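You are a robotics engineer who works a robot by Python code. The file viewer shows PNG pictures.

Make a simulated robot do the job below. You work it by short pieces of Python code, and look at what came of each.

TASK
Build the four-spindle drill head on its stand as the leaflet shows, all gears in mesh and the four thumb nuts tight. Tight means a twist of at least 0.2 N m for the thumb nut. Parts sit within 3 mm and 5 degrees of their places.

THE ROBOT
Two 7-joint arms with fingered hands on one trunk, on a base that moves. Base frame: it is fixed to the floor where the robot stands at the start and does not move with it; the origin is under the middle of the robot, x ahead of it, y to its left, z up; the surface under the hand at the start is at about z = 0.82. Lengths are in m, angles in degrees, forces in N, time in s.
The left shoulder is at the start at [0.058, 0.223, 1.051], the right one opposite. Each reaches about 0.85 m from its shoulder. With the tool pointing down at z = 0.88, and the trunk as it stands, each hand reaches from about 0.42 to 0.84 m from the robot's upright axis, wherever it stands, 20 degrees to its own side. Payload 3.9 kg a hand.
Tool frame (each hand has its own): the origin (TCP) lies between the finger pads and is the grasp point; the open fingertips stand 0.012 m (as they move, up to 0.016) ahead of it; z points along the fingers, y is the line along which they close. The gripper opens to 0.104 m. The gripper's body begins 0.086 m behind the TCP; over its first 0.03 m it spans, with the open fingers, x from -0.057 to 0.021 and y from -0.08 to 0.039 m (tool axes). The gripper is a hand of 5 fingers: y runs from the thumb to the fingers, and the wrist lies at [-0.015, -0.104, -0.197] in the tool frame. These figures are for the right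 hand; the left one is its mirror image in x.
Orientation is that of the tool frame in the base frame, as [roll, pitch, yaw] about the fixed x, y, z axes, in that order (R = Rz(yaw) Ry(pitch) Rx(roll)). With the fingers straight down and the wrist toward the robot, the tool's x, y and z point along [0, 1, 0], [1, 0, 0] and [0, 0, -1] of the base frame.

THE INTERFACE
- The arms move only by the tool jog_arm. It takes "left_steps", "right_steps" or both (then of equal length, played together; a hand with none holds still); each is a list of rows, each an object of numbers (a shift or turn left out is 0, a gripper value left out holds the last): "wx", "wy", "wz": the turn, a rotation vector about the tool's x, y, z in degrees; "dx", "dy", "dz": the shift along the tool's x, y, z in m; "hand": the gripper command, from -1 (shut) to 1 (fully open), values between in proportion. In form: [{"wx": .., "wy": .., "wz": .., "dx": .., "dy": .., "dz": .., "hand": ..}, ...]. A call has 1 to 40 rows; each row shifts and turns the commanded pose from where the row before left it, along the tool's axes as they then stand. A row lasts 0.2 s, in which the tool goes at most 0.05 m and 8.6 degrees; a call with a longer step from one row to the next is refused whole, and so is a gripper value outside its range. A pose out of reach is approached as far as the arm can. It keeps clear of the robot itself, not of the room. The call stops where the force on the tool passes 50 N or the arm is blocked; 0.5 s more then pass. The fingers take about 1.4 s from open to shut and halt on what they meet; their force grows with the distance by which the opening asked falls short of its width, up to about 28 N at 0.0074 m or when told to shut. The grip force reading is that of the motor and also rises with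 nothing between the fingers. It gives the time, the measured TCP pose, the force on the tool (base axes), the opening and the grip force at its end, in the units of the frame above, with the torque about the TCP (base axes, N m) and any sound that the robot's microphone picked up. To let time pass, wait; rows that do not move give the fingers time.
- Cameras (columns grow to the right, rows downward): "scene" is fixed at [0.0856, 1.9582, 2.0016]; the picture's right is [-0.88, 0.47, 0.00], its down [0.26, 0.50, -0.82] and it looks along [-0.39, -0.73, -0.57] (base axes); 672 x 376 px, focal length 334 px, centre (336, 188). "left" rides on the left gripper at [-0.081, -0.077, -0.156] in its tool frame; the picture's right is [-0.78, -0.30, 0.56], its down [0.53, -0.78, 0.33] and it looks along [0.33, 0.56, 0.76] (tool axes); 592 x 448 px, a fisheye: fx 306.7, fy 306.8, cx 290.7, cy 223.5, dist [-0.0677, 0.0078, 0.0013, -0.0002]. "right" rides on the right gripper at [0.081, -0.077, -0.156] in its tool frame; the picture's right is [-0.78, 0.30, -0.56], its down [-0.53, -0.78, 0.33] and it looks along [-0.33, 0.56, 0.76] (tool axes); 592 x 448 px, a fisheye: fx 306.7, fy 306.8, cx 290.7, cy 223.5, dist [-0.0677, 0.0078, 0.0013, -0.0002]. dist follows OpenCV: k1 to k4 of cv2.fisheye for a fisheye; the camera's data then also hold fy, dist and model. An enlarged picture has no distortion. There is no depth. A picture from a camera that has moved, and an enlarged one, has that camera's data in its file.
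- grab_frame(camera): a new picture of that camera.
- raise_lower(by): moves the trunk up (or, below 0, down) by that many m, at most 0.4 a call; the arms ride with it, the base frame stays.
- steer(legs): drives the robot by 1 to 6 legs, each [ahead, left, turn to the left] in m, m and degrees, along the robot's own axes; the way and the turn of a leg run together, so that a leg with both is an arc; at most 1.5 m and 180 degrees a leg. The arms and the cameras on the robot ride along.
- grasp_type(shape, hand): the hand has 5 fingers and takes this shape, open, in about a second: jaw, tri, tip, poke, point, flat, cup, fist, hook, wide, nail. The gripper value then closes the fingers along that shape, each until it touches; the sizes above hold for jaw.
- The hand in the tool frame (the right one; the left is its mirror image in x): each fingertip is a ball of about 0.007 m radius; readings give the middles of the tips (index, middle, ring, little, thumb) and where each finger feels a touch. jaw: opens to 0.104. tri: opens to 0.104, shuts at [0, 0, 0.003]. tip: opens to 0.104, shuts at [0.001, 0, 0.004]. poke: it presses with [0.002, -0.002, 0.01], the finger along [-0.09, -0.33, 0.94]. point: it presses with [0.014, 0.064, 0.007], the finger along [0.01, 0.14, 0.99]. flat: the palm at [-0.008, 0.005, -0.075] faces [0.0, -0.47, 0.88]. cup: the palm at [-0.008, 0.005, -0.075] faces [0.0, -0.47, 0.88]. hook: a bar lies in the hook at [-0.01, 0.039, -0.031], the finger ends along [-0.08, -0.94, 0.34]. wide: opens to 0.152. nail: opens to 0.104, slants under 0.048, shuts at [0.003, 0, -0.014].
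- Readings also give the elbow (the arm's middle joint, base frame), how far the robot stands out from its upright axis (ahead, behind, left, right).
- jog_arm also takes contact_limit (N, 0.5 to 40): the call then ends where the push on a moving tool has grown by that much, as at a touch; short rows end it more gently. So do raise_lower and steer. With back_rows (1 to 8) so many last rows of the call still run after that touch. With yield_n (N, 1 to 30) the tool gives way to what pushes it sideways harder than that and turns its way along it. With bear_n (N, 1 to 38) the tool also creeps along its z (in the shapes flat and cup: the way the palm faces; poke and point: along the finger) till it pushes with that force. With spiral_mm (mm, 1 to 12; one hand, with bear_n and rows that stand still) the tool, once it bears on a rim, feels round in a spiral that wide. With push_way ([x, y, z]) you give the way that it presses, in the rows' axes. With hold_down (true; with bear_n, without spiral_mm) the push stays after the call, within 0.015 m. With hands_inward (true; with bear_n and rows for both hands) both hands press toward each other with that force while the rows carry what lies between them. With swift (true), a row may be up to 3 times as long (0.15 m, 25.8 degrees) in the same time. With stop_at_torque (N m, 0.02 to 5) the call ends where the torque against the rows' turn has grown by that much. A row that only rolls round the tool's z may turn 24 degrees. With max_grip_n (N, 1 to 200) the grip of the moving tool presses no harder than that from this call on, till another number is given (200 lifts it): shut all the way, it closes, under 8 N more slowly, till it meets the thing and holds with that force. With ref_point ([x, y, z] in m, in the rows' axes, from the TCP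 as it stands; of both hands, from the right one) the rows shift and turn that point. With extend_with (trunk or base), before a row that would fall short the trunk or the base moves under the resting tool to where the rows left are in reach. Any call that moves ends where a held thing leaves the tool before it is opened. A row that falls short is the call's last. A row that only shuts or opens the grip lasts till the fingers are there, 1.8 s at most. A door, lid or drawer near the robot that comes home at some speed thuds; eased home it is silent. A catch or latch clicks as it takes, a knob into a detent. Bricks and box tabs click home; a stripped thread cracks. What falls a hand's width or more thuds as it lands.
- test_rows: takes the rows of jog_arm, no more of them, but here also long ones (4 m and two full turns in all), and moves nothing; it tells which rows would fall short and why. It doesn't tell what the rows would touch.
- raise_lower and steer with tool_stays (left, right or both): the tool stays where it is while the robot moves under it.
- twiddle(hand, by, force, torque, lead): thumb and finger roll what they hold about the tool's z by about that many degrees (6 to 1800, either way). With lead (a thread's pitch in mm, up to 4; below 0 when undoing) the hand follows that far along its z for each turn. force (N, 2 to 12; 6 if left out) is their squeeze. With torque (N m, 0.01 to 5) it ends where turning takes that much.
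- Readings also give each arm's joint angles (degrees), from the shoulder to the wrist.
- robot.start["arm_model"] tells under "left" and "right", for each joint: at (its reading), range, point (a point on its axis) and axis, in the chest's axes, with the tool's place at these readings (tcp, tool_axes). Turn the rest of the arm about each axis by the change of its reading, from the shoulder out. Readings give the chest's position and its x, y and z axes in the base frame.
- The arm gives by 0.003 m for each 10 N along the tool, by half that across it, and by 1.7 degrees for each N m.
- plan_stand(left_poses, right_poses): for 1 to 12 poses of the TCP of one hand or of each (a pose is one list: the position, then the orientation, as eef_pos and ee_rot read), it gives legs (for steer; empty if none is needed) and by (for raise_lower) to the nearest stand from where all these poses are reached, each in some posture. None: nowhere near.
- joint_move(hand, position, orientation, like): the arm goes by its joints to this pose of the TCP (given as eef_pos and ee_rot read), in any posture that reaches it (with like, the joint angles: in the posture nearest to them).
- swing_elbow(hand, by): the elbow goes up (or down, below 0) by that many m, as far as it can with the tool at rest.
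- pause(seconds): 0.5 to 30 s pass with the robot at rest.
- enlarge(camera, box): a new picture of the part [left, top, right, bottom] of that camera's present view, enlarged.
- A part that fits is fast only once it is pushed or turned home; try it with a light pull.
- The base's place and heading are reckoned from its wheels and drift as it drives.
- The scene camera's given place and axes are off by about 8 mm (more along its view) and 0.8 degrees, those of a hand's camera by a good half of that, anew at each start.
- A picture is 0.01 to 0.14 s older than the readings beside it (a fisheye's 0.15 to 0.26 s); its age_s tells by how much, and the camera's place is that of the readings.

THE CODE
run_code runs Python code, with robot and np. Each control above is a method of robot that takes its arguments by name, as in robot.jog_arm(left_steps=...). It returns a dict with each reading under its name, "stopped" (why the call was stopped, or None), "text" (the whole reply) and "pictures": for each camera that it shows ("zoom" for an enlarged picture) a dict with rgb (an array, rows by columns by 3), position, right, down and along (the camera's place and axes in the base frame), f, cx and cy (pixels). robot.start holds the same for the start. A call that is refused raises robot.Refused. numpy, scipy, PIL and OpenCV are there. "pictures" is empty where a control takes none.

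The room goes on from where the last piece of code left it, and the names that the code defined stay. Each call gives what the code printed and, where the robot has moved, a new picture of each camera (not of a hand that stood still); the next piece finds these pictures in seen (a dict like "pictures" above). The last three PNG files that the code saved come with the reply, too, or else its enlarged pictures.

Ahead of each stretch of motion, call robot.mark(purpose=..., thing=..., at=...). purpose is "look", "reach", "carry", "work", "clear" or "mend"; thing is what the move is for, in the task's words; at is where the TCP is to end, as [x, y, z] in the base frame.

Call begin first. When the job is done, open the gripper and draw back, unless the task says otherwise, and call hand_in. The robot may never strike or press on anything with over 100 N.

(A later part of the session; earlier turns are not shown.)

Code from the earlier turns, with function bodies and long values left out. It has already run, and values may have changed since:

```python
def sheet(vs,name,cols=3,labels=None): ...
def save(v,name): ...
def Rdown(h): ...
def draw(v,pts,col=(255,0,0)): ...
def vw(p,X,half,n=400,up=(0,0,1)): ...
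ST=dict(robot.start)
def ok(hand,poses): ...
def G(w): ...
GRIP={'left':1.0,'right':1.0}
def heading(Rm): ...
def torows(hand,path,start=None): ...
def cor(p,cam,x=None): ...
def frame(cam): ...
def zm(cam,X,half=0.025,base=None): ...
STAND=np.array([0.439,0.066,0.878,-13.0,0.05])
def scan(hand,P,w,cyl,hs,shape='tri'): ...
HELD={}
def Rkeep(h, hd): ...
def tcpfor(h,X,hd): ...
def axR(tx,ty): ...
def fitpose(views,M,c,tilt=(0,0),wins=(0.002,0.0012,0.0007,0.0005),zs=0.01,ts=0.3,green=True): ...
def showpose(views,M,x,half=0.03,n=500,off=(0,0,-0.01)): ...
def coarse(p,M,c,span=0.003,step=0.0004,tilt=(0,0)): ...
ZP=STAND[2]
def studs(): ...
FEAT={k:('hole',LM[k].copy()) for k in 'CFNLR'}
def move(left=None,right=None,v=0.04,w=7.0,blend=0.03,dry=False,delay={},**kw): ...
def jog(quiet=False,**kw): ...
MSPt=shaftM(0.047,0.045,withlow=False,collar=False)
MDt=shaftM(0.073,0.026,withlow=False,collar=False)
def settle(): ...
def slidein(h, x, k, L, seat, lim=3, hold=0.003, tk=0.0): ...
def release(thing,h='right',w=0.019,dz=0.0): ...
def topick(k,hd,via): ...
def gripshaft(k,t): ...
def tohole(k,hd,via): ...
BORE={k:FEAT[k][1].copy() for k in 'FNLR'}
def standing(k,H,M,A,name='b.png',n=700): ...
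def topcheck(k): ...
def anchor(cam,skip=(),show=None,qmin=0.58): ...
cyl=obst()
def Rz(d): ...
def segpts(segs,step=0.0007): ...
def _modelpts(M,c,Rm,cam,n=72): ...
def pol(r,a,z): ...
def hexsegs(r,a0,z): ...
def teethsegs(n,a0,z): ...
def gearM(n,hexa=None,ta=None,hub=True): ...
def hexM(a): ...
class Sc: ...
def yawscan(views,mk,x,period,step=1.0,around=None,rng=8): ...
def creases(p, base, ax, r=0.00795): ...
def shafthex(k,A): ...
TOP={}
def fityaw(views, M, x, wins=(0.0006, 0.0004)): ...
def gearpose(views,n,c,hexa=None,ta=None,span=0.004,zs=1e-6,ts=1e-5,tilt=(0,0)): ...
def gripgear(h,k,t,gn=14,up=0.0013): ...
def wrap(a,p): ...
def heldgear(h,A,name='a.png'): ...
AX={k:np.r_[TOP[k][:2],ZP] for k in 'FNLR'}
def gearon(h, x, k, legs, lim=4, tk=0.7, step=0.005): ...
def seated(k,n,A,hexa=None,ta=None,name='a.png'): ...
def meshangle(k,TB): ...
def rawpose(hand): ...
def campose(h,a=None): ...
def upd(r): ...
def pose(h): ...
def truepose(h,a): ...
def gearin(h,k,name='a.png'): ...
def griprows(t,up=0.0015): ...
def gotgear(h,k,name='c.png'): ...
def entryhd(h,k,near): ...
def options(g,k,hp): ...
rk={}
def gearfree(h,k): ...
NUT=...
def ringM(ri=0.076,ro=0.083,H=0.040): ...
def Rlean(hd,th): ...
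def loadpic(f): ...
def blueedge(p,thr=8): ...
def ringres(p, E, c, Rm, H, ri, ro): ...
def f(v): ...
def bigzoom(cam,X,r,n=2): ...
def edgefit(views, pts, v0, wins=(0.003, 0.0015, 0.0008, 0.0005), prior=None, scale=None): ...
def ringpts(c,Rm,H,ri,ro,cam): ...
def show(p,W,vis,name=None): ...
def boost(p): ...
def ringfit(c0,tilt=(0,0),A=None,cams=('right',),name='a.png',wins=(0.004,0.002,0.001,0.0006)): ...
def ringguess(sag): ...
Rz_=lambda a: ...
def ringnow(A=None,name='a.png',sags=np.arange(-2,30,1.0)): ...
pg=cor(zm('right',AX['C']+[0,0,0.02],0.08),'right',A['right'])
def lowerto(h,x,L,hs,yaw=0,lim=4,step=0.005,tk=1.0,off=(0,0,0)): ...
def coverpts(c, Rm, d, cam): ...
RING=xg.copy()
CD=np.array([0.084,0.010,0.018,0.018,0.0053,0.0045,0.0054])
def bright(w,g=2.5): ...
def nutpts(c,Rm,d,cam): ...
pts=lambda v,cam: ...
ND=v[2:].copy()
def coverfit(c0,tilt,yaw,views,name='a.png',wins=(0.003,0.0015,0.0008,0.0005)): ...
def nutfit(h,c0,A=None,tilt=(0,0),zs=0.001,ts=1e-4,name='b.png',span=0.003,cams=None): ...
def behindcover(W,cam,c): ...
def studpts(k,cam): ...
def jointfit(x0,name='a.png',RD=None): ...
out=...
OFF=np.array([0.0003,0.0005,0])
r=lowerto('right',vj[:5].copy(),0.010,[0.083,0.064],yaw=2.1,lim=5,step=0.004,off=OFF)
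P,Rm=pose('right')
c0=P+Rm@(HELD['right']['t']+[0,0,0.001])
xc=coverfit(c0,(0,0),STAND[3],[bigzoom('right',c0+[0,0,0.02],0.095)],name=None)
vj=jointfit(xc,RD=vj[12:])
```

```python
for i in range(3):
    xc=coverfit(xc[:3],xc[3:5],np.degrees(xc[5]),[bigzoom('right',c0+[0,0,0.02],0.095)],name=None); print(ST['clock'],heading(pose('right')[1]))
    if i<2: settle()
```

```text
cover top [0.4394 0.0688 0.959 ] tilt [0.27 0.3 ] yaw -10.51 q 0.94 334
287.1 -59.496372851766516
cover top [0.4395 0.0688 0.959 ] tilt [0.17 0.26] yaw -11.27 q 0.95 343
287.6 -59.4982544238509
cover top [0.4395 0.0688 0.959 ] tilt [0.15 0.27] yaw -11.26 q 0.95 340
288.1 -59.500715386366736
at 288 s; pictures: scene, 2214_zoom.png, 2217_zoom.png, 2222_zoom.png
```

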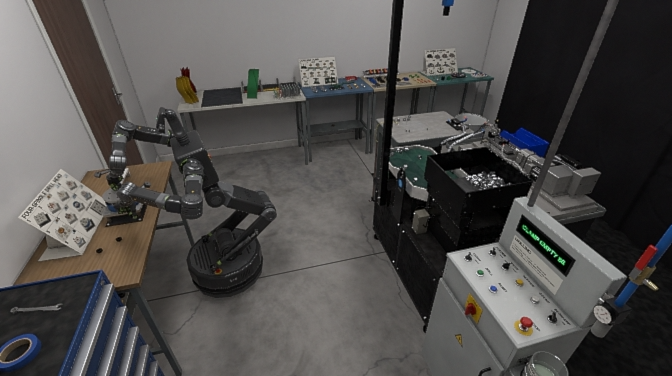

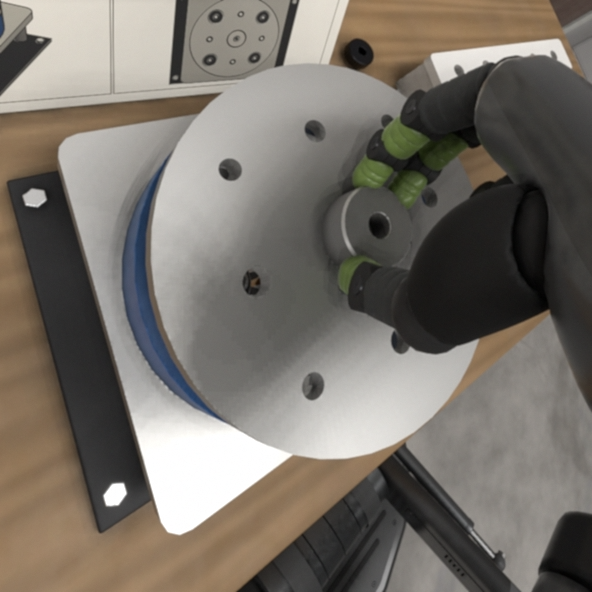

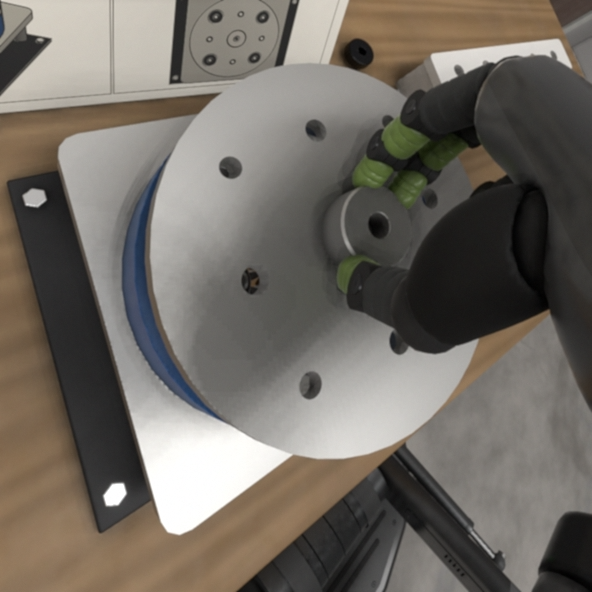

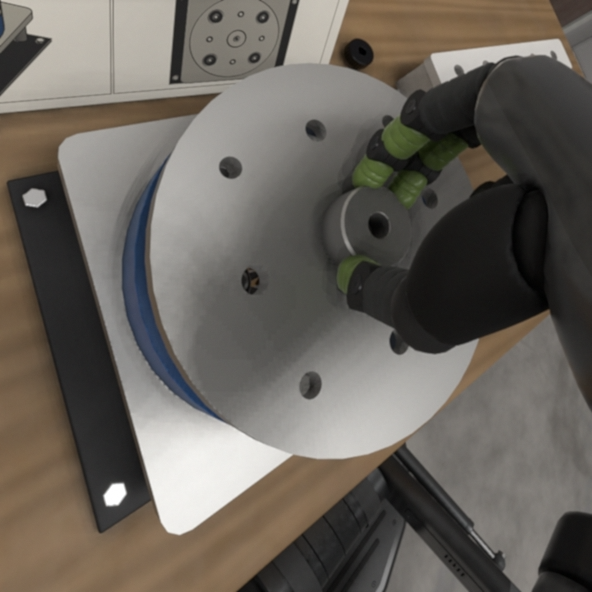

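```python
vj=jointfit(xc,RD=vj[12:],name=None); yw=STAND[3]-np.degrees(vj[5])
r=lowerto('right',vj[:5].copy(),0.010,[0.0625,0.034],yaw=yw,lim=5,step=0.003,off=OFF,tk=0.7); print(r['stopped']); settle()
print(ST['right_mean force'],ST['right_moment'])
P,Rm=pose('right'); c0=P+Rm@(HELD['right']['t']+[0,0,0.001])
xc=coverfit(c0,(0,0),STAND[3],[bigzoom('right',c0+[0,0,0.02],0.095)],name='a.png'); print('in tool',Rm.T@(xc[:3]-P)*1000,(xc[:3]-AX['C'])*1000)
p=zm('left',AX['C']+[0,0,0.04],0.11); save(vw(p,AX['C']+[0,0,0.04],0.11,900),'b.png')
```

```text
cover bottom - axis [ 0.02  0.31 64.17] tilt [0.13 0.25] yaw off -1.50 cam offs [ 0.26  2.71 -0.39  0.72 -2.14 -0.83] ring [76.95 83.8  37.02] q 0.97 932
t 291.5 stopped: stopped in row 13 (right hand): the force on the tool changed by as much as was asked; the commanded pose now lies on the row's line, as far along as the tool got
  right [0.4399 0.0707 0.9483] hd -60.7 tilt -0.1 -0.7 F [0.5, -0.6, -3.4] M [0.04, 0.03, 0.05] open 0.0248 grip 28.0
   > left_touch: [[-0.0006, 0.0124, 0.0036], -, -, -, [0.0011, -0.0121, 0.003]]
   > right_touch: [[0.0065, 0.0176, 0.0039], [-0.0071, 0.0179, 0.002], -, -, [0.0011, -0.0165, 0.0032]]
   > right joints allow a turn about the tool's z of: [40.0, -130.0]
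   > stopped in row 13 (right hand): the force on the tool changed by as much as was asked; the commanded pose now lies on the row's line, as far along as the tool got
    right meas-cmd mm [0. 0. 0.] deg [0. 0. 0.]
to go mm [0.1324 0.4889 3.7511]
stopped in row 13 (right hand): the force on the tool changed by as much as was asked; the commanded pose now lies on the row's line, as far along as the tool got
[0.97, -0.22, -5.32] [0.01, 0.04, 0.06]
cover top [0.4405 0.0699 0.9326] tilt [-0.03 -0.03] yaw -13.65 q 0.91 337
in tool [ 0.2426  0.9204 15.8161] [ 0.3391  3.5009 48.6001]
at 292 s; pictures: scene, right, a.png, b.png
```

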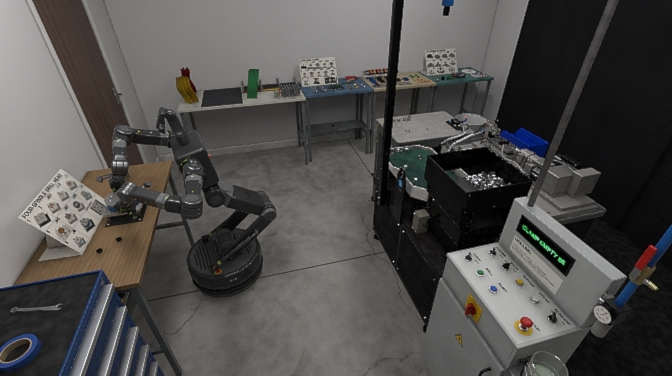

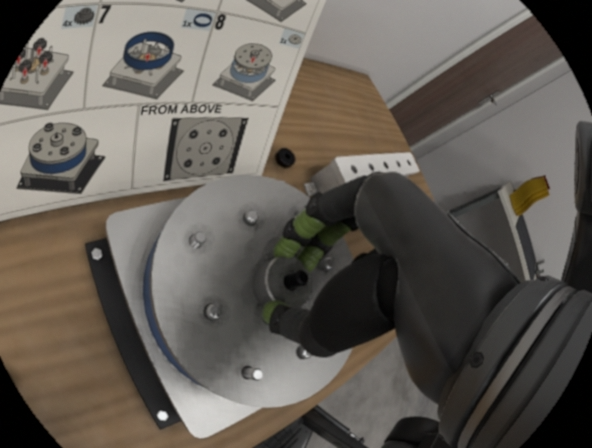

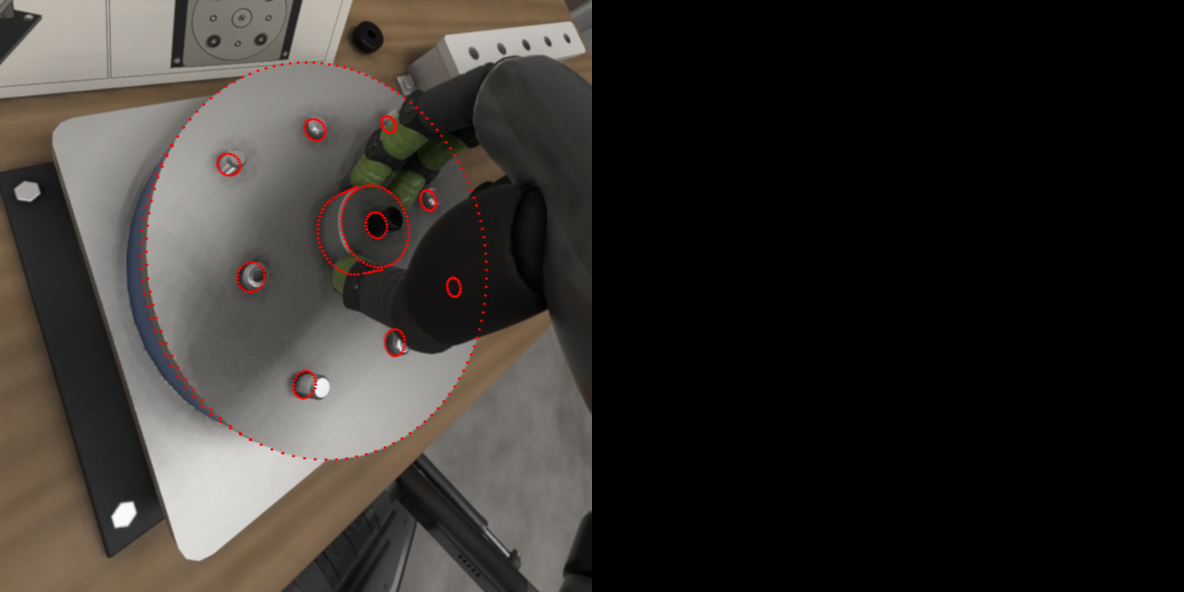

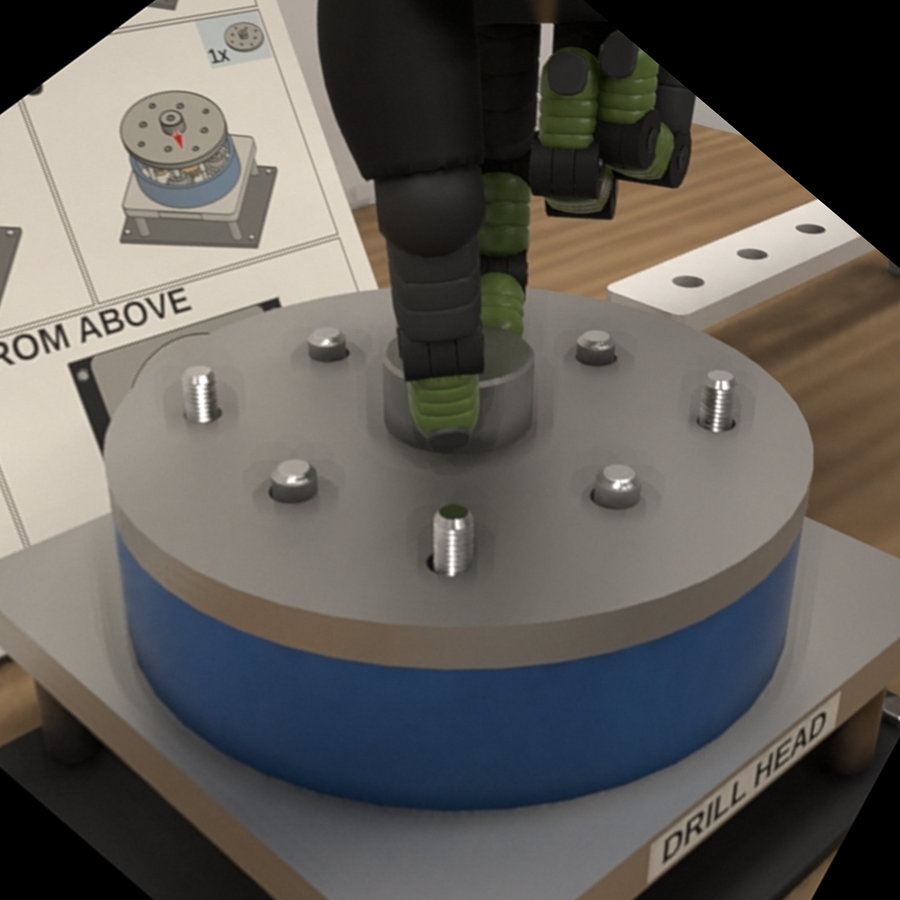

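```python
release('cover','right',w=0.042,dz=0.0015); settle()
A={'left':anchor('left',show='c.png'),'right':anchor('right')}
xc=coverfit(AX['C']+[0,0,0.047],(0,0),STAND[3],[cor(bigzoom('right',AX['C']+[0,0,0.06],0.095),'right',A['right']),cor(robot.enlarge(camera='left',box=[185,0,385,165])['pictures']['zoom'],'left',A['left'])],name='a.png'); print((xc[:3]-AX['C'])*1000,ST['right_mean force'])
p=bright(zm('right',NUT['D']-[0,0,0.008],0.024),1.8); save(vw(p,NUT['D']-[0,0,0.008],0.024,500),'b.png')
for k in ('NL','FL','NR','FR'):
    cy3={kk:v for kk,v in cyl.items() if kk!=k}; cy3['hub']=(0.4403,0.0671,0.018,ZP+0.065)
    for kk in ('NL','FL','NR','FR'):
        if kk!=k: cy3[kk]=(*cyl[kk][:2],0.0135,ZP+0.063)
    for h in ('left','right'):
        print(k,end=' '); scan(h,np.r_[cyl[k][:2],ZP+0.061],0.04,cy3,range(-100,61,10),'tip')
```

```text
right meas-cmd mm [-1.6  0.   0.2] deg [-0.1  0.1  0. ]
left anchor ['sFL', 'sNL'] res [0.2  0.17] off [-1.11  1.89  0.26] [ 0.07 -0.01  0.06]
right anchor ['sFL', 'sNL'] res [0.08 0.07] off [ 0.42 -1.61  1.57] [-0.02 -0.01 -0.03]
cover top [0.4404 0.0671 0.9321] tilt [0.14 0.1 ] yaw -13.68 q 0.90 726
[ 0.2851  0.7374 48.0743] [0.14, 0.52, 0.3]
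NL left -100:3 -90:6 -80:7 -70:2 -60:-1 -50:-1 -40:1 -30:6 -20:6 -10:3 0:3 10:4 20:8 30:13 40:12 50:8 60:5
NL right -100:5 -90:8 -80:3 -70:-0 -60:-1 -50:1 -40:5 -30:8 -20:4 -10:3 0:3 10:7 20:11 30:16 40:12 50:8 60:5
FL left -100:3 -90:3 -80:4 -70:8 -60:13 -50:12 -40:8 -30:5 -20:4 -10:5 0:8 10:6 20:3 30:1 40:2 50:4 60:9
FL right -100:3 -90:3 -80:7 -70:11 -60:16 -50:12 -40:8 -30:5 -20:4 -10:5 0:8 10:6 20:3 30:1 40:2 50:4 60:9
NR left -100:4 -90:4 -80:6 -70:10 -60:14 -50:13 -40:8 -30:5 -20:3 -10:3 0:6 10:7 20:2 30:-1 40:-1 50:1 60:6
NR right -100:4 -90:4 -80:6 -70:10 -60:14 -50:10 -40:6 -30:3 -20:3 -10:5 0:8 10:3 20:-0 30:-1 40:1 50:5 60:8
FR left -100:5 -90:8 -80:6 -70:3 -60:1 -50:2 -40:4 -30:9 -20:6 -10:4 0:4 10:6 20:10 30:14 40:13 50:8 60:5
FR right -100:5 -90:8 -80:6 -70:3 -60:1 -50:2 -40:4 -30:9 -20:6 -10:4 0:4 10:6 20:10 30:14 40:10 50:6 60:3
at 294 s; pictures: scene, right, c.png, a.png, b.png
```

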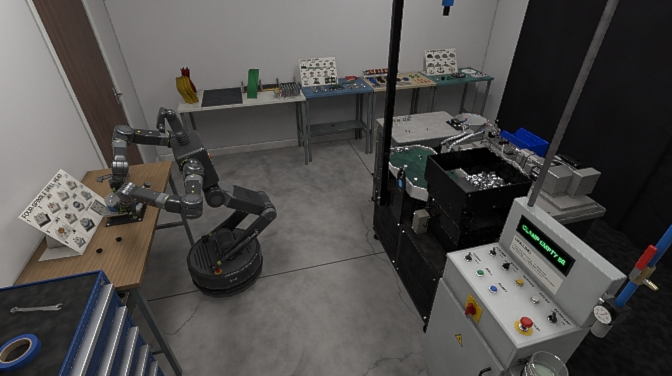

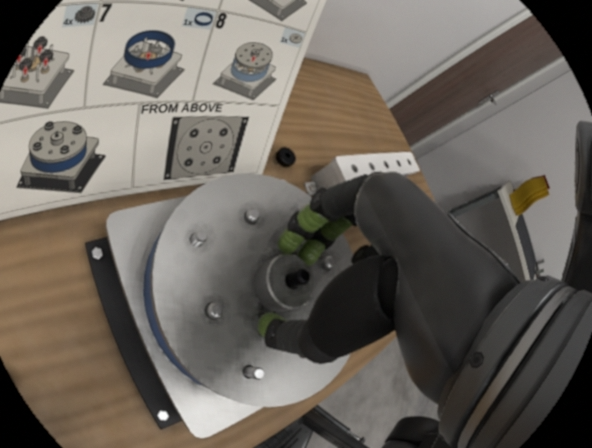

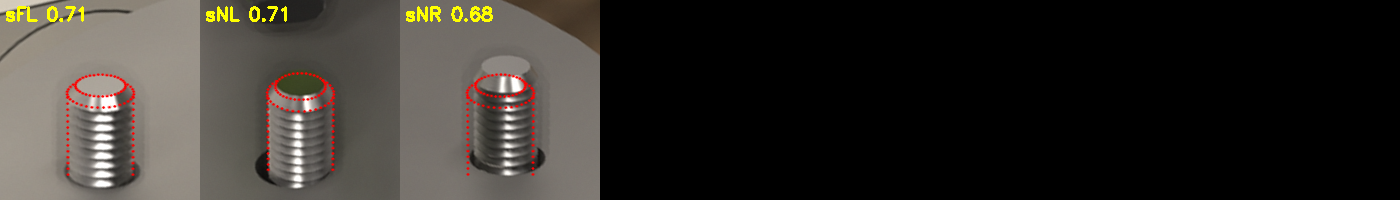

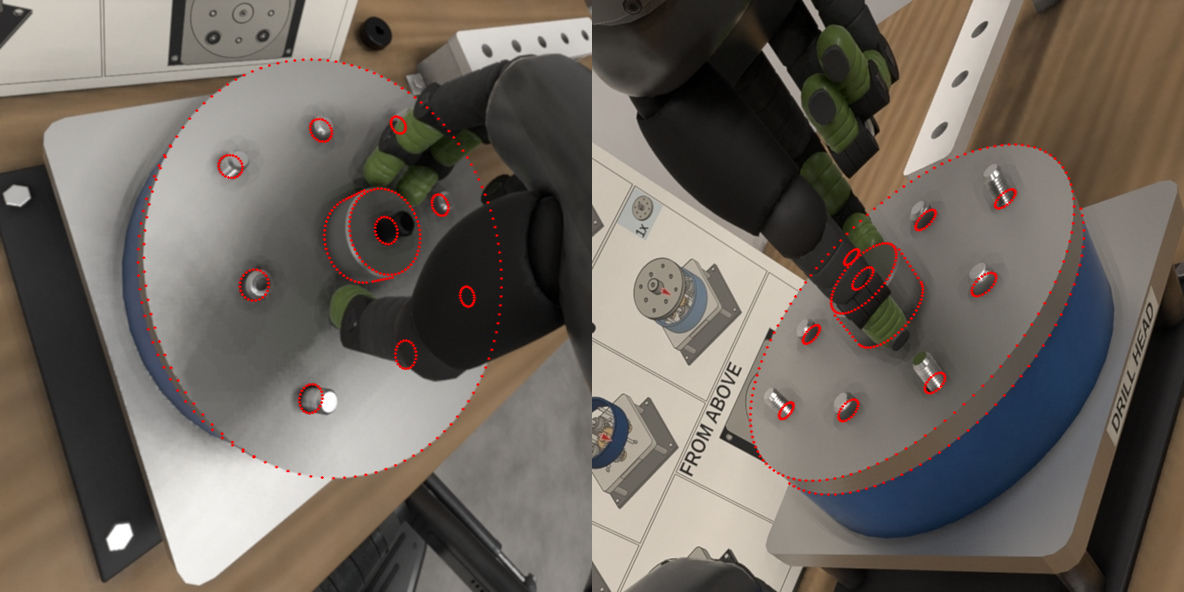

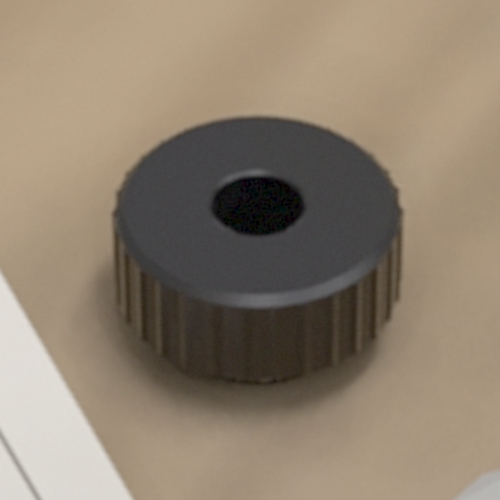

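```python
out=[]
for a in (70,122,175):
    X=AX['C']+pol(0.084,a,0.036); p=cor(zm('left',X,0.02),'left',A['left']); out.append(bright(vw(p,X,0.016,450),1.3))
X=AX['C']+[0,0,0.03]; p=zm('scene',X,0.11); out.append(vw(p,X,0.11,450))
sheet(out,'a.png',4)
```

```text
at 294 s; pictures: a.png
```

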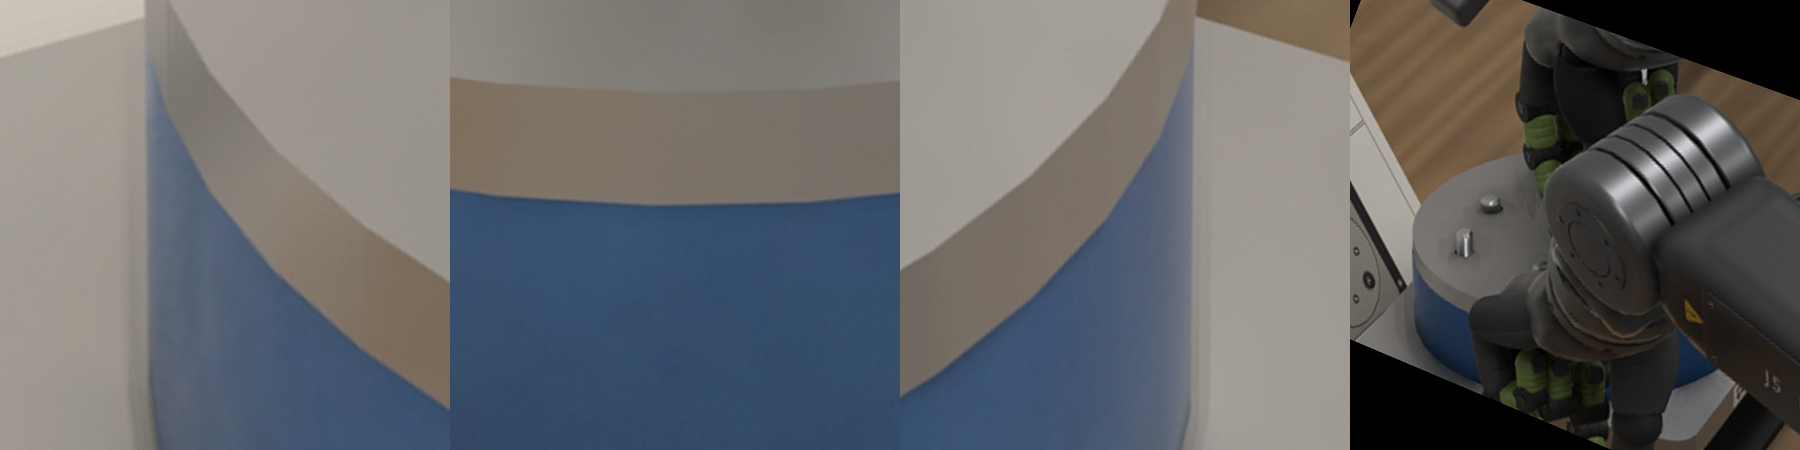

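```python
ob=dict(rk)
for i,s in enumerate(np.linspace(0,0.5,14)):
    for j,u in enumerate((0,0.012,0.024,0.036)):
        Q=np.array([0.536,-0.067,0.82])*(1-s)+np.array([0.68,-0.105,1.075])*s+u*np.array([0.27,0.963,0]); ob['lf%d_%d'%(i,j)]=(Q[0],Q[1],0.004,Q[2])
scan('right',NUT['D']-[0,0,0.002],0.042,ob,range(-80,41,10),'tip')
Pr,Rr=pose('right'); Pl,Rl=pose('left'); SD={k:FEAT['s'+k][1].copy() for k in ('NL','FL','NR','FR')}
for hh in (-30,-15,0):
    print(hh,ok('right',[(Pr+[0,0,0.05],Rr),(NUT['D']+[0,0,0.12],Rdown(hh)),(NUT['D'],Rdown(hh)),(NUT['D']+[0,0,0.13],Rdown(hh)),(SD['FR']+[0,0,0.04],Rdown(28)),(SD['FR'],Rdown(28))]))
print(ok('left',[(SD['NL']+[0,0.05,0.04],Rdown(20)),(SD['NL']+[0,0,0.04],Rdown(30))]))
xn,tn=nutfit('left',Pl+Rl@HELD['left']['t'],zs=0.0005,ts=0.2,name='b.png')
```

```text
right -80:-9 -70:-6 -60:-3 -50:-2 -40:-0 -30:4 -20:10 -10:17 0:12 10:5 20:-1 30:-5 40:-8
-30 ok
-15 ok
0 ok
1: the arm w:024
nut top [0.3914 0.2783 0.9307] tilt [-0.  -0.8] q 0.83 147 in tool [ 0.56  1.04 -1.41]
at 294 s; pictures: scene, b.png
```

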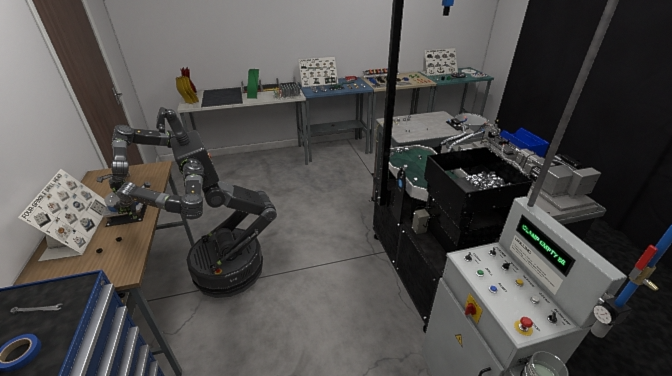

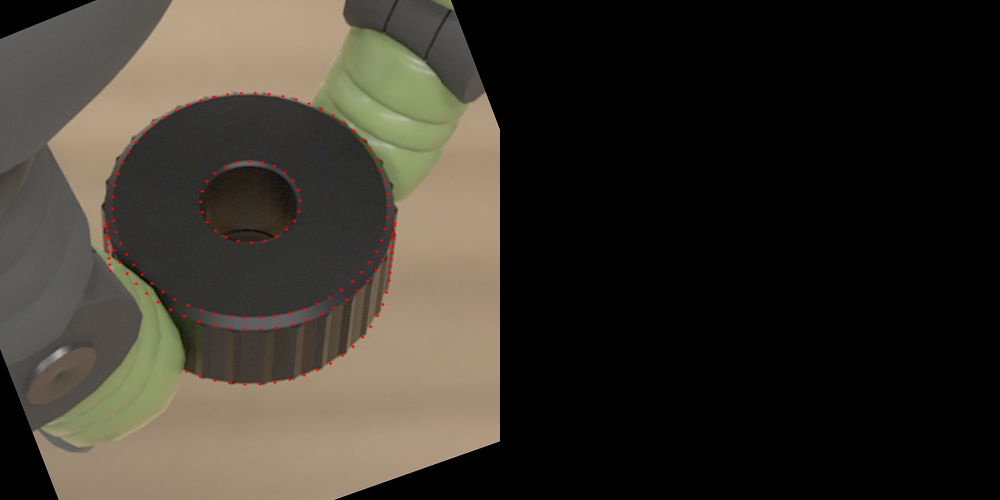

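```python
COV=xc.copy(); COV[3:5]=0
g=GRIP['right']; HELD['left']['t']=np.array([0.0002,0.0007,-0.0019])
X=tcpfor('left',SD['NL']+[0,0,0.022],30); print(X)
Rw=[(Pr+[0,0,0.03],Rr,g),(np.r_[Pr[:2],0.995],Rr,g),(np.array([0.50,-0.05,0.99]),Rdown(-35),g),(NUT['D']+[0,0,0.12],Rdown(-12),g),(NUT['D']+[0,0,0.075],Rdown(-10),g)]
Lw=[(np.array([0.395,0.235,0.975]),Rkeep('left',-25),-1),(np.r_[X[:2]+[0,0.035],0.985],Rkeep('left',25),-1),(np.r_[X[:2],0.98],Rkeep('left',30),-1),(X,Rkeep('left',30),-1)]
rows,t=move(left=Lw,right=Rw,dry=True,v=0.035,delay={'left':7}); print(len(rows['left_steps']),t[:300])
```

```text
[0.4067 0.1193 0.9639]
23 every row is in reach
left fingertips at the last pose, as now bent (base frame): [[0.423, 0.13, 0.959], [0.402, 0.127, 1.021], [0.391, 0.14, 1.029], [0.385, 0.15, 1.034], [0.391, 0.111, 0.96]]
right fingertips at the last pose, as now bent (base frame): [[0.574, -0.115, 0.908], [0.571, -0.131, 0.90
at 294 s; pictures: scene
```

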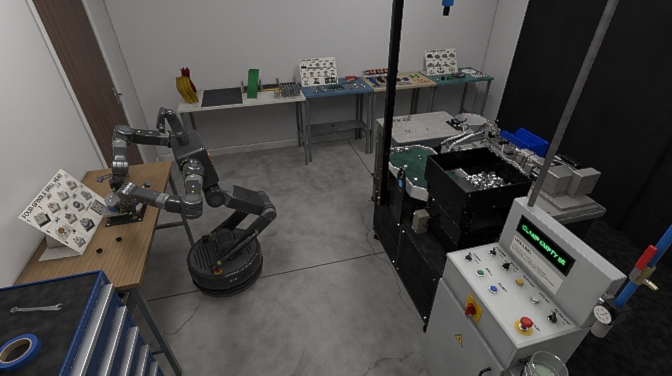

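```python
robot.mark(purpose='carry',thing='thumb nut',at=X.tolist())
r=move(left=Lw,right=Rw,v=0.035,delay={'left':7})
robot.mark(purpose='reach',thing='thumb nut',at=NUT['D'].tolist())
upd(robot.grasp_type(shape='tip',hand='right')); GRIP['right']=1.0
ON=[]
def covanchor(cam,name=None,extra=()):
    p=bigzoom(cam,COV[:3]+[0,0,0.02],0.092); p0=p['position']
    blobs=[SD[k]+[0,0,-0.004] for k in ON]+list(extra)
    def pts(v,c):
        W,T,V=coverpts(COV[:3],Rz_(np.degrees(COV[5])),CD,c+v); V=V.copy(); V[240:240+8*24+24]=False
        Ws=[W];Ts=[T];Vs=[V]
        for k in SD:
            if k not in ON: a,b=SP[k]; Ws.append(a);Ts.append(b);Vs.append(a[:,2]>ZP+0.052)
        W=np.vstack(Ws);V=np.concatenate(Vs); d=W-p0; d/=np.linalg.norm(d,axis=1)[:,None]
        for B in blobs:
            u=B-p0; V&=~((np.linalg.norm(np.cross(d,u),axis=1)<0.017)&(np.linalg.norm(W-p0,axis=1)>np.linalg.norm(u)-0.015))
        return W-v,np.vstack(Ts),V
    SP={k:studpts(k,p0) for k in SD}
    v,q,n=edgefit([p],pts,np.zeros(3),wins=(0.003,0.0015,0.0008,0.0005),prior=[0.003]*3)
    print(cam,'cover anchor',np.round(v*1000,2),'q %.2f'%q,n)
    if name: save(show(p,*pts(v,p0)[::2]),name)
    return v
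def shifted(p,v):
    q=dict(p); q['position']=p['position']+v; return q
P,Rm=pose('left'); c0=P+Rm@HELD['left']['t']
off=covanchor('left','a.png',[c0-[0,0,0.006]]); A={'left':anchor('left',skip=('sNL',))}
xn,tn=nutfit('left',c0,zs=0.0003,ts=0.2,name='b.png'); print('nut top - stud top',(xn[:3]+off-SD['NL'])*1000)
xd,td=nutfit('right',NUT['D'],zs=1e-6,name='c.png',span=0.005)
```

```text
t 299.9 stopped: None
  left [0.4082 0.1229 0.9646] hd 30.0 tilt -0.2 0.2 F [0.5, 0.2, -1.0] M [0.0, 0.0, -0.02] open 0.0232 grip 7.3
  right [ 0.5443 -0.1152  0.9115] hd -10.3 tilt 0.3 -0.1 F [0.8, -0.2, 0.0] M [0.04, 0.0, -0.01] open 0.0421 grip 0.0
   > left_touch: [[-0.0013, 0.0122, 0.0039], -, -, -, [0.0009, -0.0127, 0.0032]]
   > left joints allow a turn about the tool's z of: [270.0, -100.0]
   > right joints allow a turn about the tool's z of: [300.0, -50.0]
    left meas-cmd mm [0.4 0.9 2.8] deg [-0.1 -0.1 -0.1]
    right meas-cmd mm [-1.7  0.2  0.5] deg [-0.1  0.4 -0.2]
left cover anchor [-0.1  -0.87 -0.21] q 0.89 465
left anchor ['sFL', 'sNR', 'sFR'] res [0.03 0.03 0.01] off [ 0.79  0.12 -0.04] [ 0.01 -0.    0.01]
nut top [0.4085 0.1235 0.966 ] tilt [1.2 0.9] q 0.79 146 in tool [ 0.47  0.69 -1.42]
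nut top - stud top [ 1.2457  2.8379 21.9617]
nut top [ 0.5428 -0.1141  0.8363] tilt [-0. -0.] q 0.82 156 in tool [ 1.03 -1.32 75.2 ]
at 301 s; pictures: scene, right, left, a.png, b.png, c.png
```

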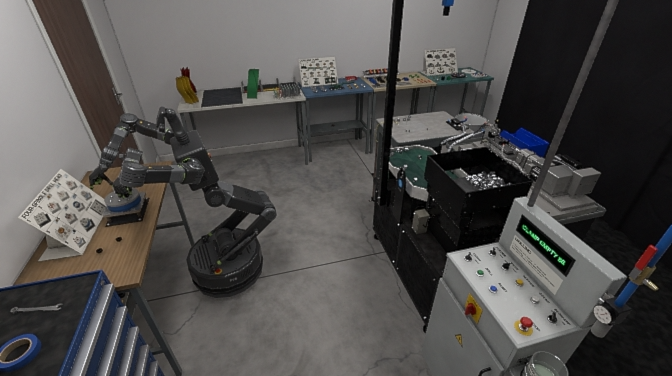

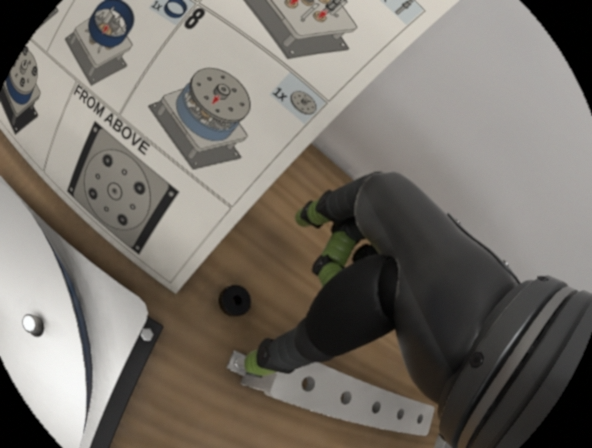

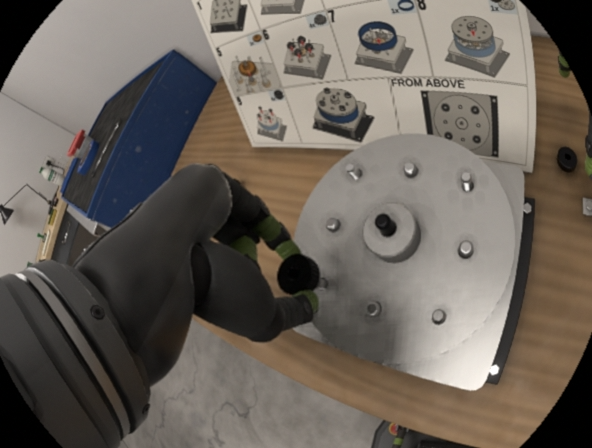

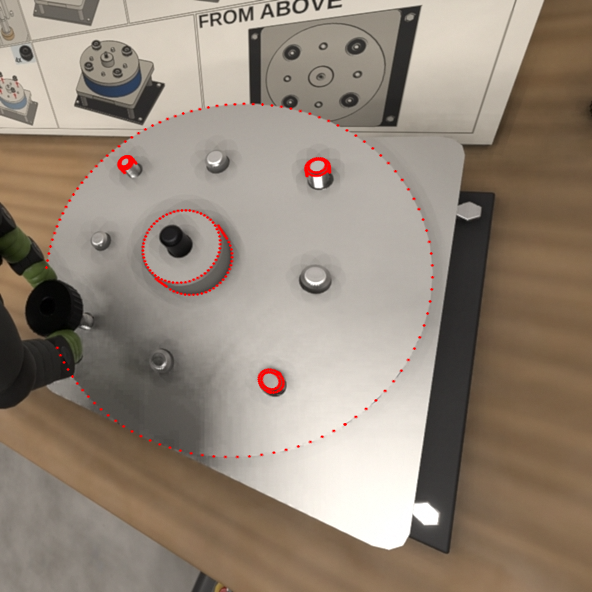

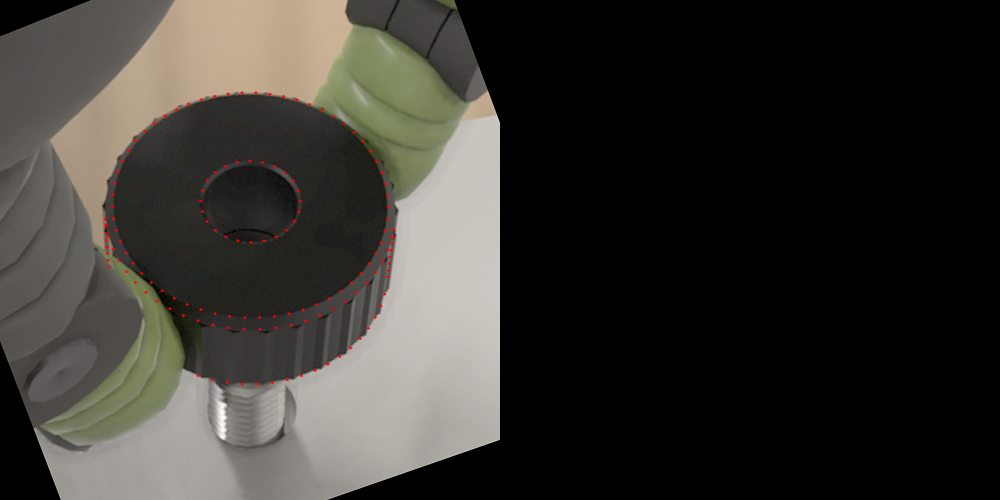

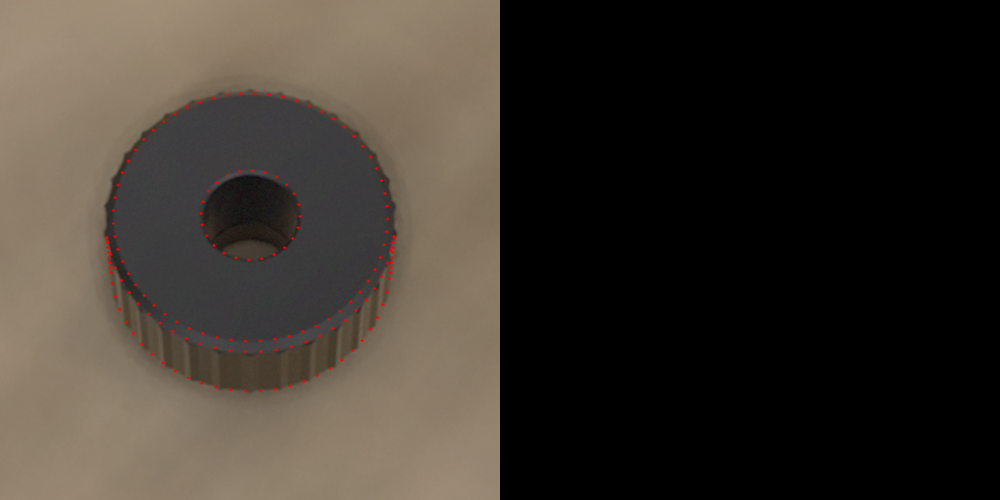

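```python
def nutwhere(h,k,name='b.png',tz=None):
    P,Rm=pose(h); c0=P+Rm@HELD[h]['t']; off=covanchor(h,None,[c0-[0,0,0.006]])
    xn,tn=nutfit(h,c0,zs=0.0003,ts=0.2,name=name); cam=frame(h)['position']; d=xn[:3]-cam; d/=np.linalg.norm(d)
    s=((HELD[h]['t'][2] if tz is None else tz)-tn[2])/(Rm.T@d)[2]; y=xn.copy(); y[:3]+=d*s+off
    print('nut top - stud top',np.round((y[:3]-SD[k])*1000,2),'free fit',np.round((xn[:3]+off-SD[k])*1000,2),'in tool',np.round((tn+Rm.T@d*s)*1000,2)); return y
def nuton(h,y,k,depth=0.011,lim=2.0):
    P,Rm=pose(h); e=SD[k]-y[:3]; path=[]; z0=-e[2]; g=GRIP[h]
    for s,zz in ((0.7,z0-0.0015),(1,z0-0.003),(1,0.018)): path.append((P+[e[0]*s,e[1]*s,min(zz,z0)-z0],Rm,g))
    for zz in np.arange(0.0165,depth-1e-6,-0.0015): path.append((P+[e[0],e[1],zz-z0],Rm,g))
    r=jog(**{h+'_steps':torows(h,path)},contact_limit=lim,quiet=True); print('stopped:',r['stopped'],'sank mm',(P[2]-pose(h)[0][2])*1000); return r
HELD['left']['t']=np.array([-0.0001,0.0002,-0.0025])
y=nutwhere('left','NL')
robot.mark(purpose='carry',thing='thumb nut',at=(SD['NL']+[0,0,0.012]).tolist())
r=nuton('left',y,'NL')
NUT['D']=xd[:3].copy()
robot.mark(purpose='reach',thing='thumb nut',at=NUT['D'].tolist())
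r=move(right=[(NUT['D']+[0,0,0.04],Rdown(-10),G(0.05)),(NUT['D']+[0,0,0.004],Rdown(-10),G(0.04))],v=0.03); settle()
print(ST['left_mean force'],ST['left_touch']); y=nutwhere('left','NL')
xd,td=nutfit('right',NUT['D'],zs=1e-6,name='c.png',span=0.004)
```

```text
left cover anchor [-0.1  -0.86 -0.21] q 0.89 464
nut top [0.4085 0.1233 0.9663] tilt [1.2 0.9] q 0.84 146 in tool [ 0.34  0.6  -1.67]
nut top - stud top [ 1.07  2.1  23.04] free fit [ 1.23  2.68 22.21] in tool [-0.09  0.17 -2.5 ]
    left meas-cmd mm [-0.3 -0.   2.1] deg [-0.1 -0.2 -0.2]
stopped: None sank mm 11.790201824890323
t 304.4 stopped: None
  right [ 0.5438 -0.1151  0.8371] hd -9.8 tilt -0.1 0.3 F [0.0, -0.5, 0.2] M [0.01, 0.01, 0.02] open 0.0431 grip 3.3
   > left_touch: [[-0.0015, 0.0127, 0.003], -, -, -, [0.0011, -0.0133, 0.0034]]
   > right joints allow a turn about the tool's z of: [300.0, -60.0]
    right meas-cmd mm [-1.2 -1.  -2.7] deg [ 0.2  0.2 -0.1]
[0.23, 0.02, -0.37] [[-0.001, 0.0132, 0.0034], None, None, None, [0.0008, -0.0128, 0.0028]]
left cover anchor [ 0.45 -0.99  0.73] q 0.89 473
nut top [0.4066 0.1203 0.9547] tilt [0.8 0.7] q 0.85 144 in tool [ 0.28  0.51 -1.79]
nut top - stud top [-0.23 -0.92 12.3 ] free fit [-0.09 -0.42 11.6 ] in tool [-0.08  0.14 -2.5 ]
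nut top [ 0.5439 -0.1136  0.8363] tilt [ 0. -0.] q 0.78 156 in tool [ 1.36 -0.05  0.77]
at 305 s; pictures: scene, right, left, b.png, c.png
```

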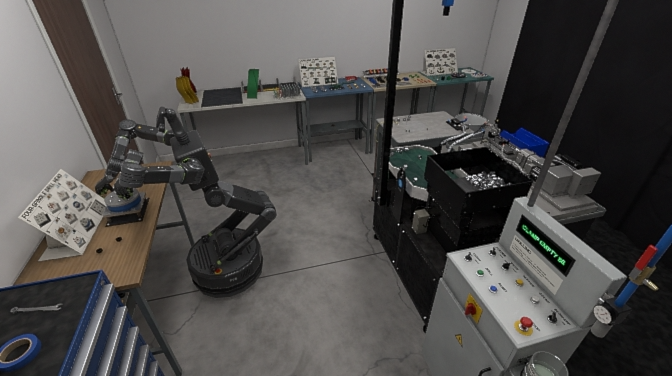

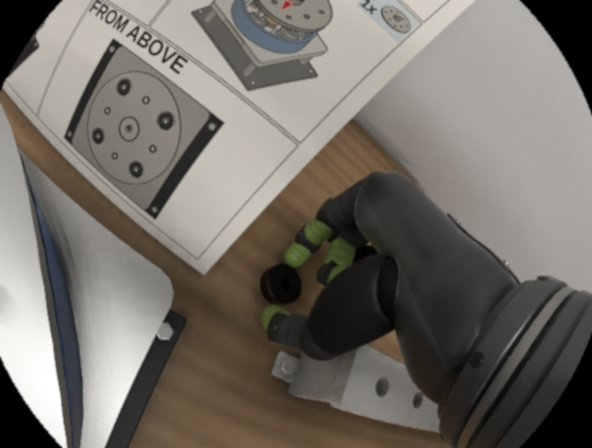

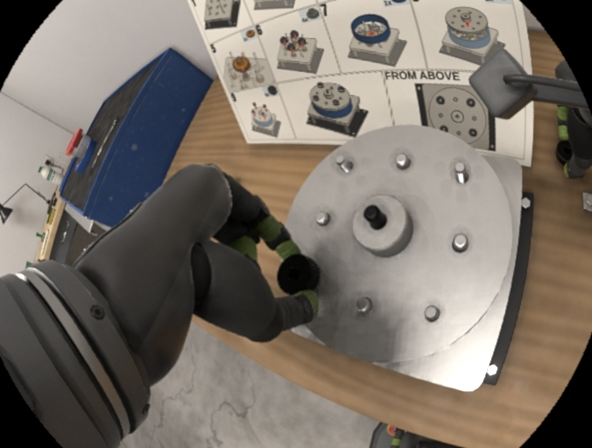

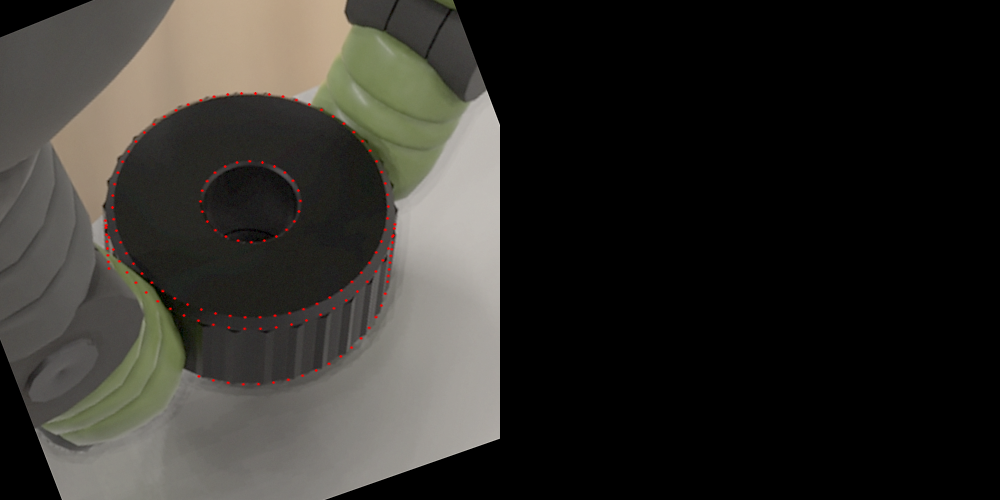

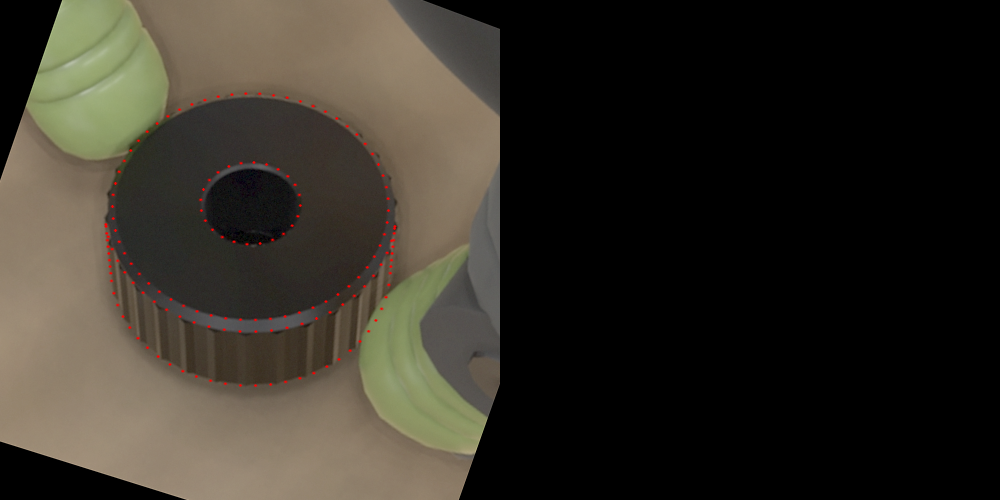

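```python
offl=covanchor('left',None,[y[:3]-[0,0,0.006]]); pl=shifted(bright(zm('left',NUT['D']-[0,0,0.005],0.024),1.8),offl); pr=bright(zm('right',NUT['D']-[0,0,0.005],0.024),1.8)
pts=lambda v,cam:nutpts(v[:3],np.eye(3),ND,cam)
v,q,n=edgefit([pl,pr],pts,xd[:3],wins=(0.002,0.001,0.0006,0.0004)); print('nutD two views',v,q,n)
w=vw(pl,v-[0,0,0.008],0.024,500); W,T,vis=pts(v,pl['position']); draw(w,W[vis]); save(w,'a.png')
robot.mark(purpose='carry',thing='thumb nut',at=(SD['NL']+[0,0,0.008]).tolist())
r=jog(left_steps=[dict(dz=0.001)]*5,contact_limit=2.0)
robot.mark(purpose='reach',thing='thumb nut',at=NUT['D'].tolist())
r=jog(right_steps=[dict(dx=float(td[0]),dy=float(td[1]+0.0003),dz=float(td[2]+0.002)),dict(dx=0.0),dict(hand=-1.0)],max_grip_n=7); settle()
print(ST['left_mean force'],ST['left_touch']); y=nutwhere('left','NL')
xd,td=nutfit('right',NUT['D'],zs=1e-6,name='c.png'); print(ST['right_touch'],ST['right_fingertips'],ST['right_mean force'])
```

```text
left cover anchor [ 0.45 -0.99  0.74] q 0.89 470
nutD two views [ 0.5447 -0.1149  0.8339] 0.8482142857142857 224
t 306.6 stopped: stopped in row 5 (left hand): the force on the tool changed by as much as was asked; the commanded pose now lies on the row's line, as far along as the tool got
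  left [0.4067 0.1193 0.9502] hd 30.1 tilt -0.1 0.0 F [-0.2, 0.2, 1.3] M [-0.03, 0.0, 0.02] open 0.0231 grip 6.8
   > left_touch: [[-0.0004, 0.0134, 0.0042], -, -, -, [0.0005, -0.0125, 0.0025]]
   > left joints allow a turn about the tool's z of: [280.0, -90.0]
   > stopped in row 5 (left hand): the force on the tool changed by as much as was asked; the commanded pose now lies on the row's line, as far along as the tool got
    left meas-cmd mm [0. 0. 0.] deg [0. 0. 0.]
t 308.7 stopped: None
  right [ 0.5432 -0.1133  0.8355] hd -9.8 tilt -0.0 0.3 F [0.3, 0.6, 0.4] M [0.05, 0.0, -0.05] open 0.0222 grip 7.2
   > left_mean force: [0.56, 0.9, 0.44]
   > left_touch: [[-0.0011, 0.013, 0.0042], -, -, -, [0.0006, -0.013, 0.0025]]
   > right_mean force: [0.17, -0.21, 0.0]
   > right_touch: [[0.0015, 0.0128, 0.0038], -, -, -, [-0.0007, -0.0133, 0.0034]]
   > right joints allow a turn about the tool's z of: [300.0, -60.0]
    right meas-cmd mm [-2.3 -0.5 -1.5] deg [ 0.2  0.3 -0.1]
[0.72, 1.05, 0.7] [[-0.0005, 0.0133, 0.0038], None, None, None, [0.0007, -0.0127, 0.003]]
left cover anchor [ 0.32 -0.28  0.41] q 0.90 473
nut top [0.4067 0.12   0.9524] tilt [-0.4  1. ] q 0.79 146 in tool [ 0.63  0.47 -2.17]
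nut top - stud top [-0.21 -0.26  9.36] free fit [-0.15 -0.02  9.03] in tool [ 0.46  0.3  -2.5 ]
nut top [ 0.5417 -0.1138  0.8363] tilt [0. 0.] q 0.78 130 in tool [-0.59 -1.48 -0.76]
[[0.0015, 0.0129, 0.0034], None, None, None, [-0.0008, -0.0133, 0.0032]] [[-0.0005, 0.0184, 0.0039], [-0.0088, -0.0036, -0.0561], [-0.0254, -0.0069, -0.0639], [-0.0361, -0.007, -0.0683], [0.0001, -0.0195, 0.0027]] [-0.38, 0.23, 0.31]
at 309 s; pictures: scene, right, a.png, b.png, c.png
```

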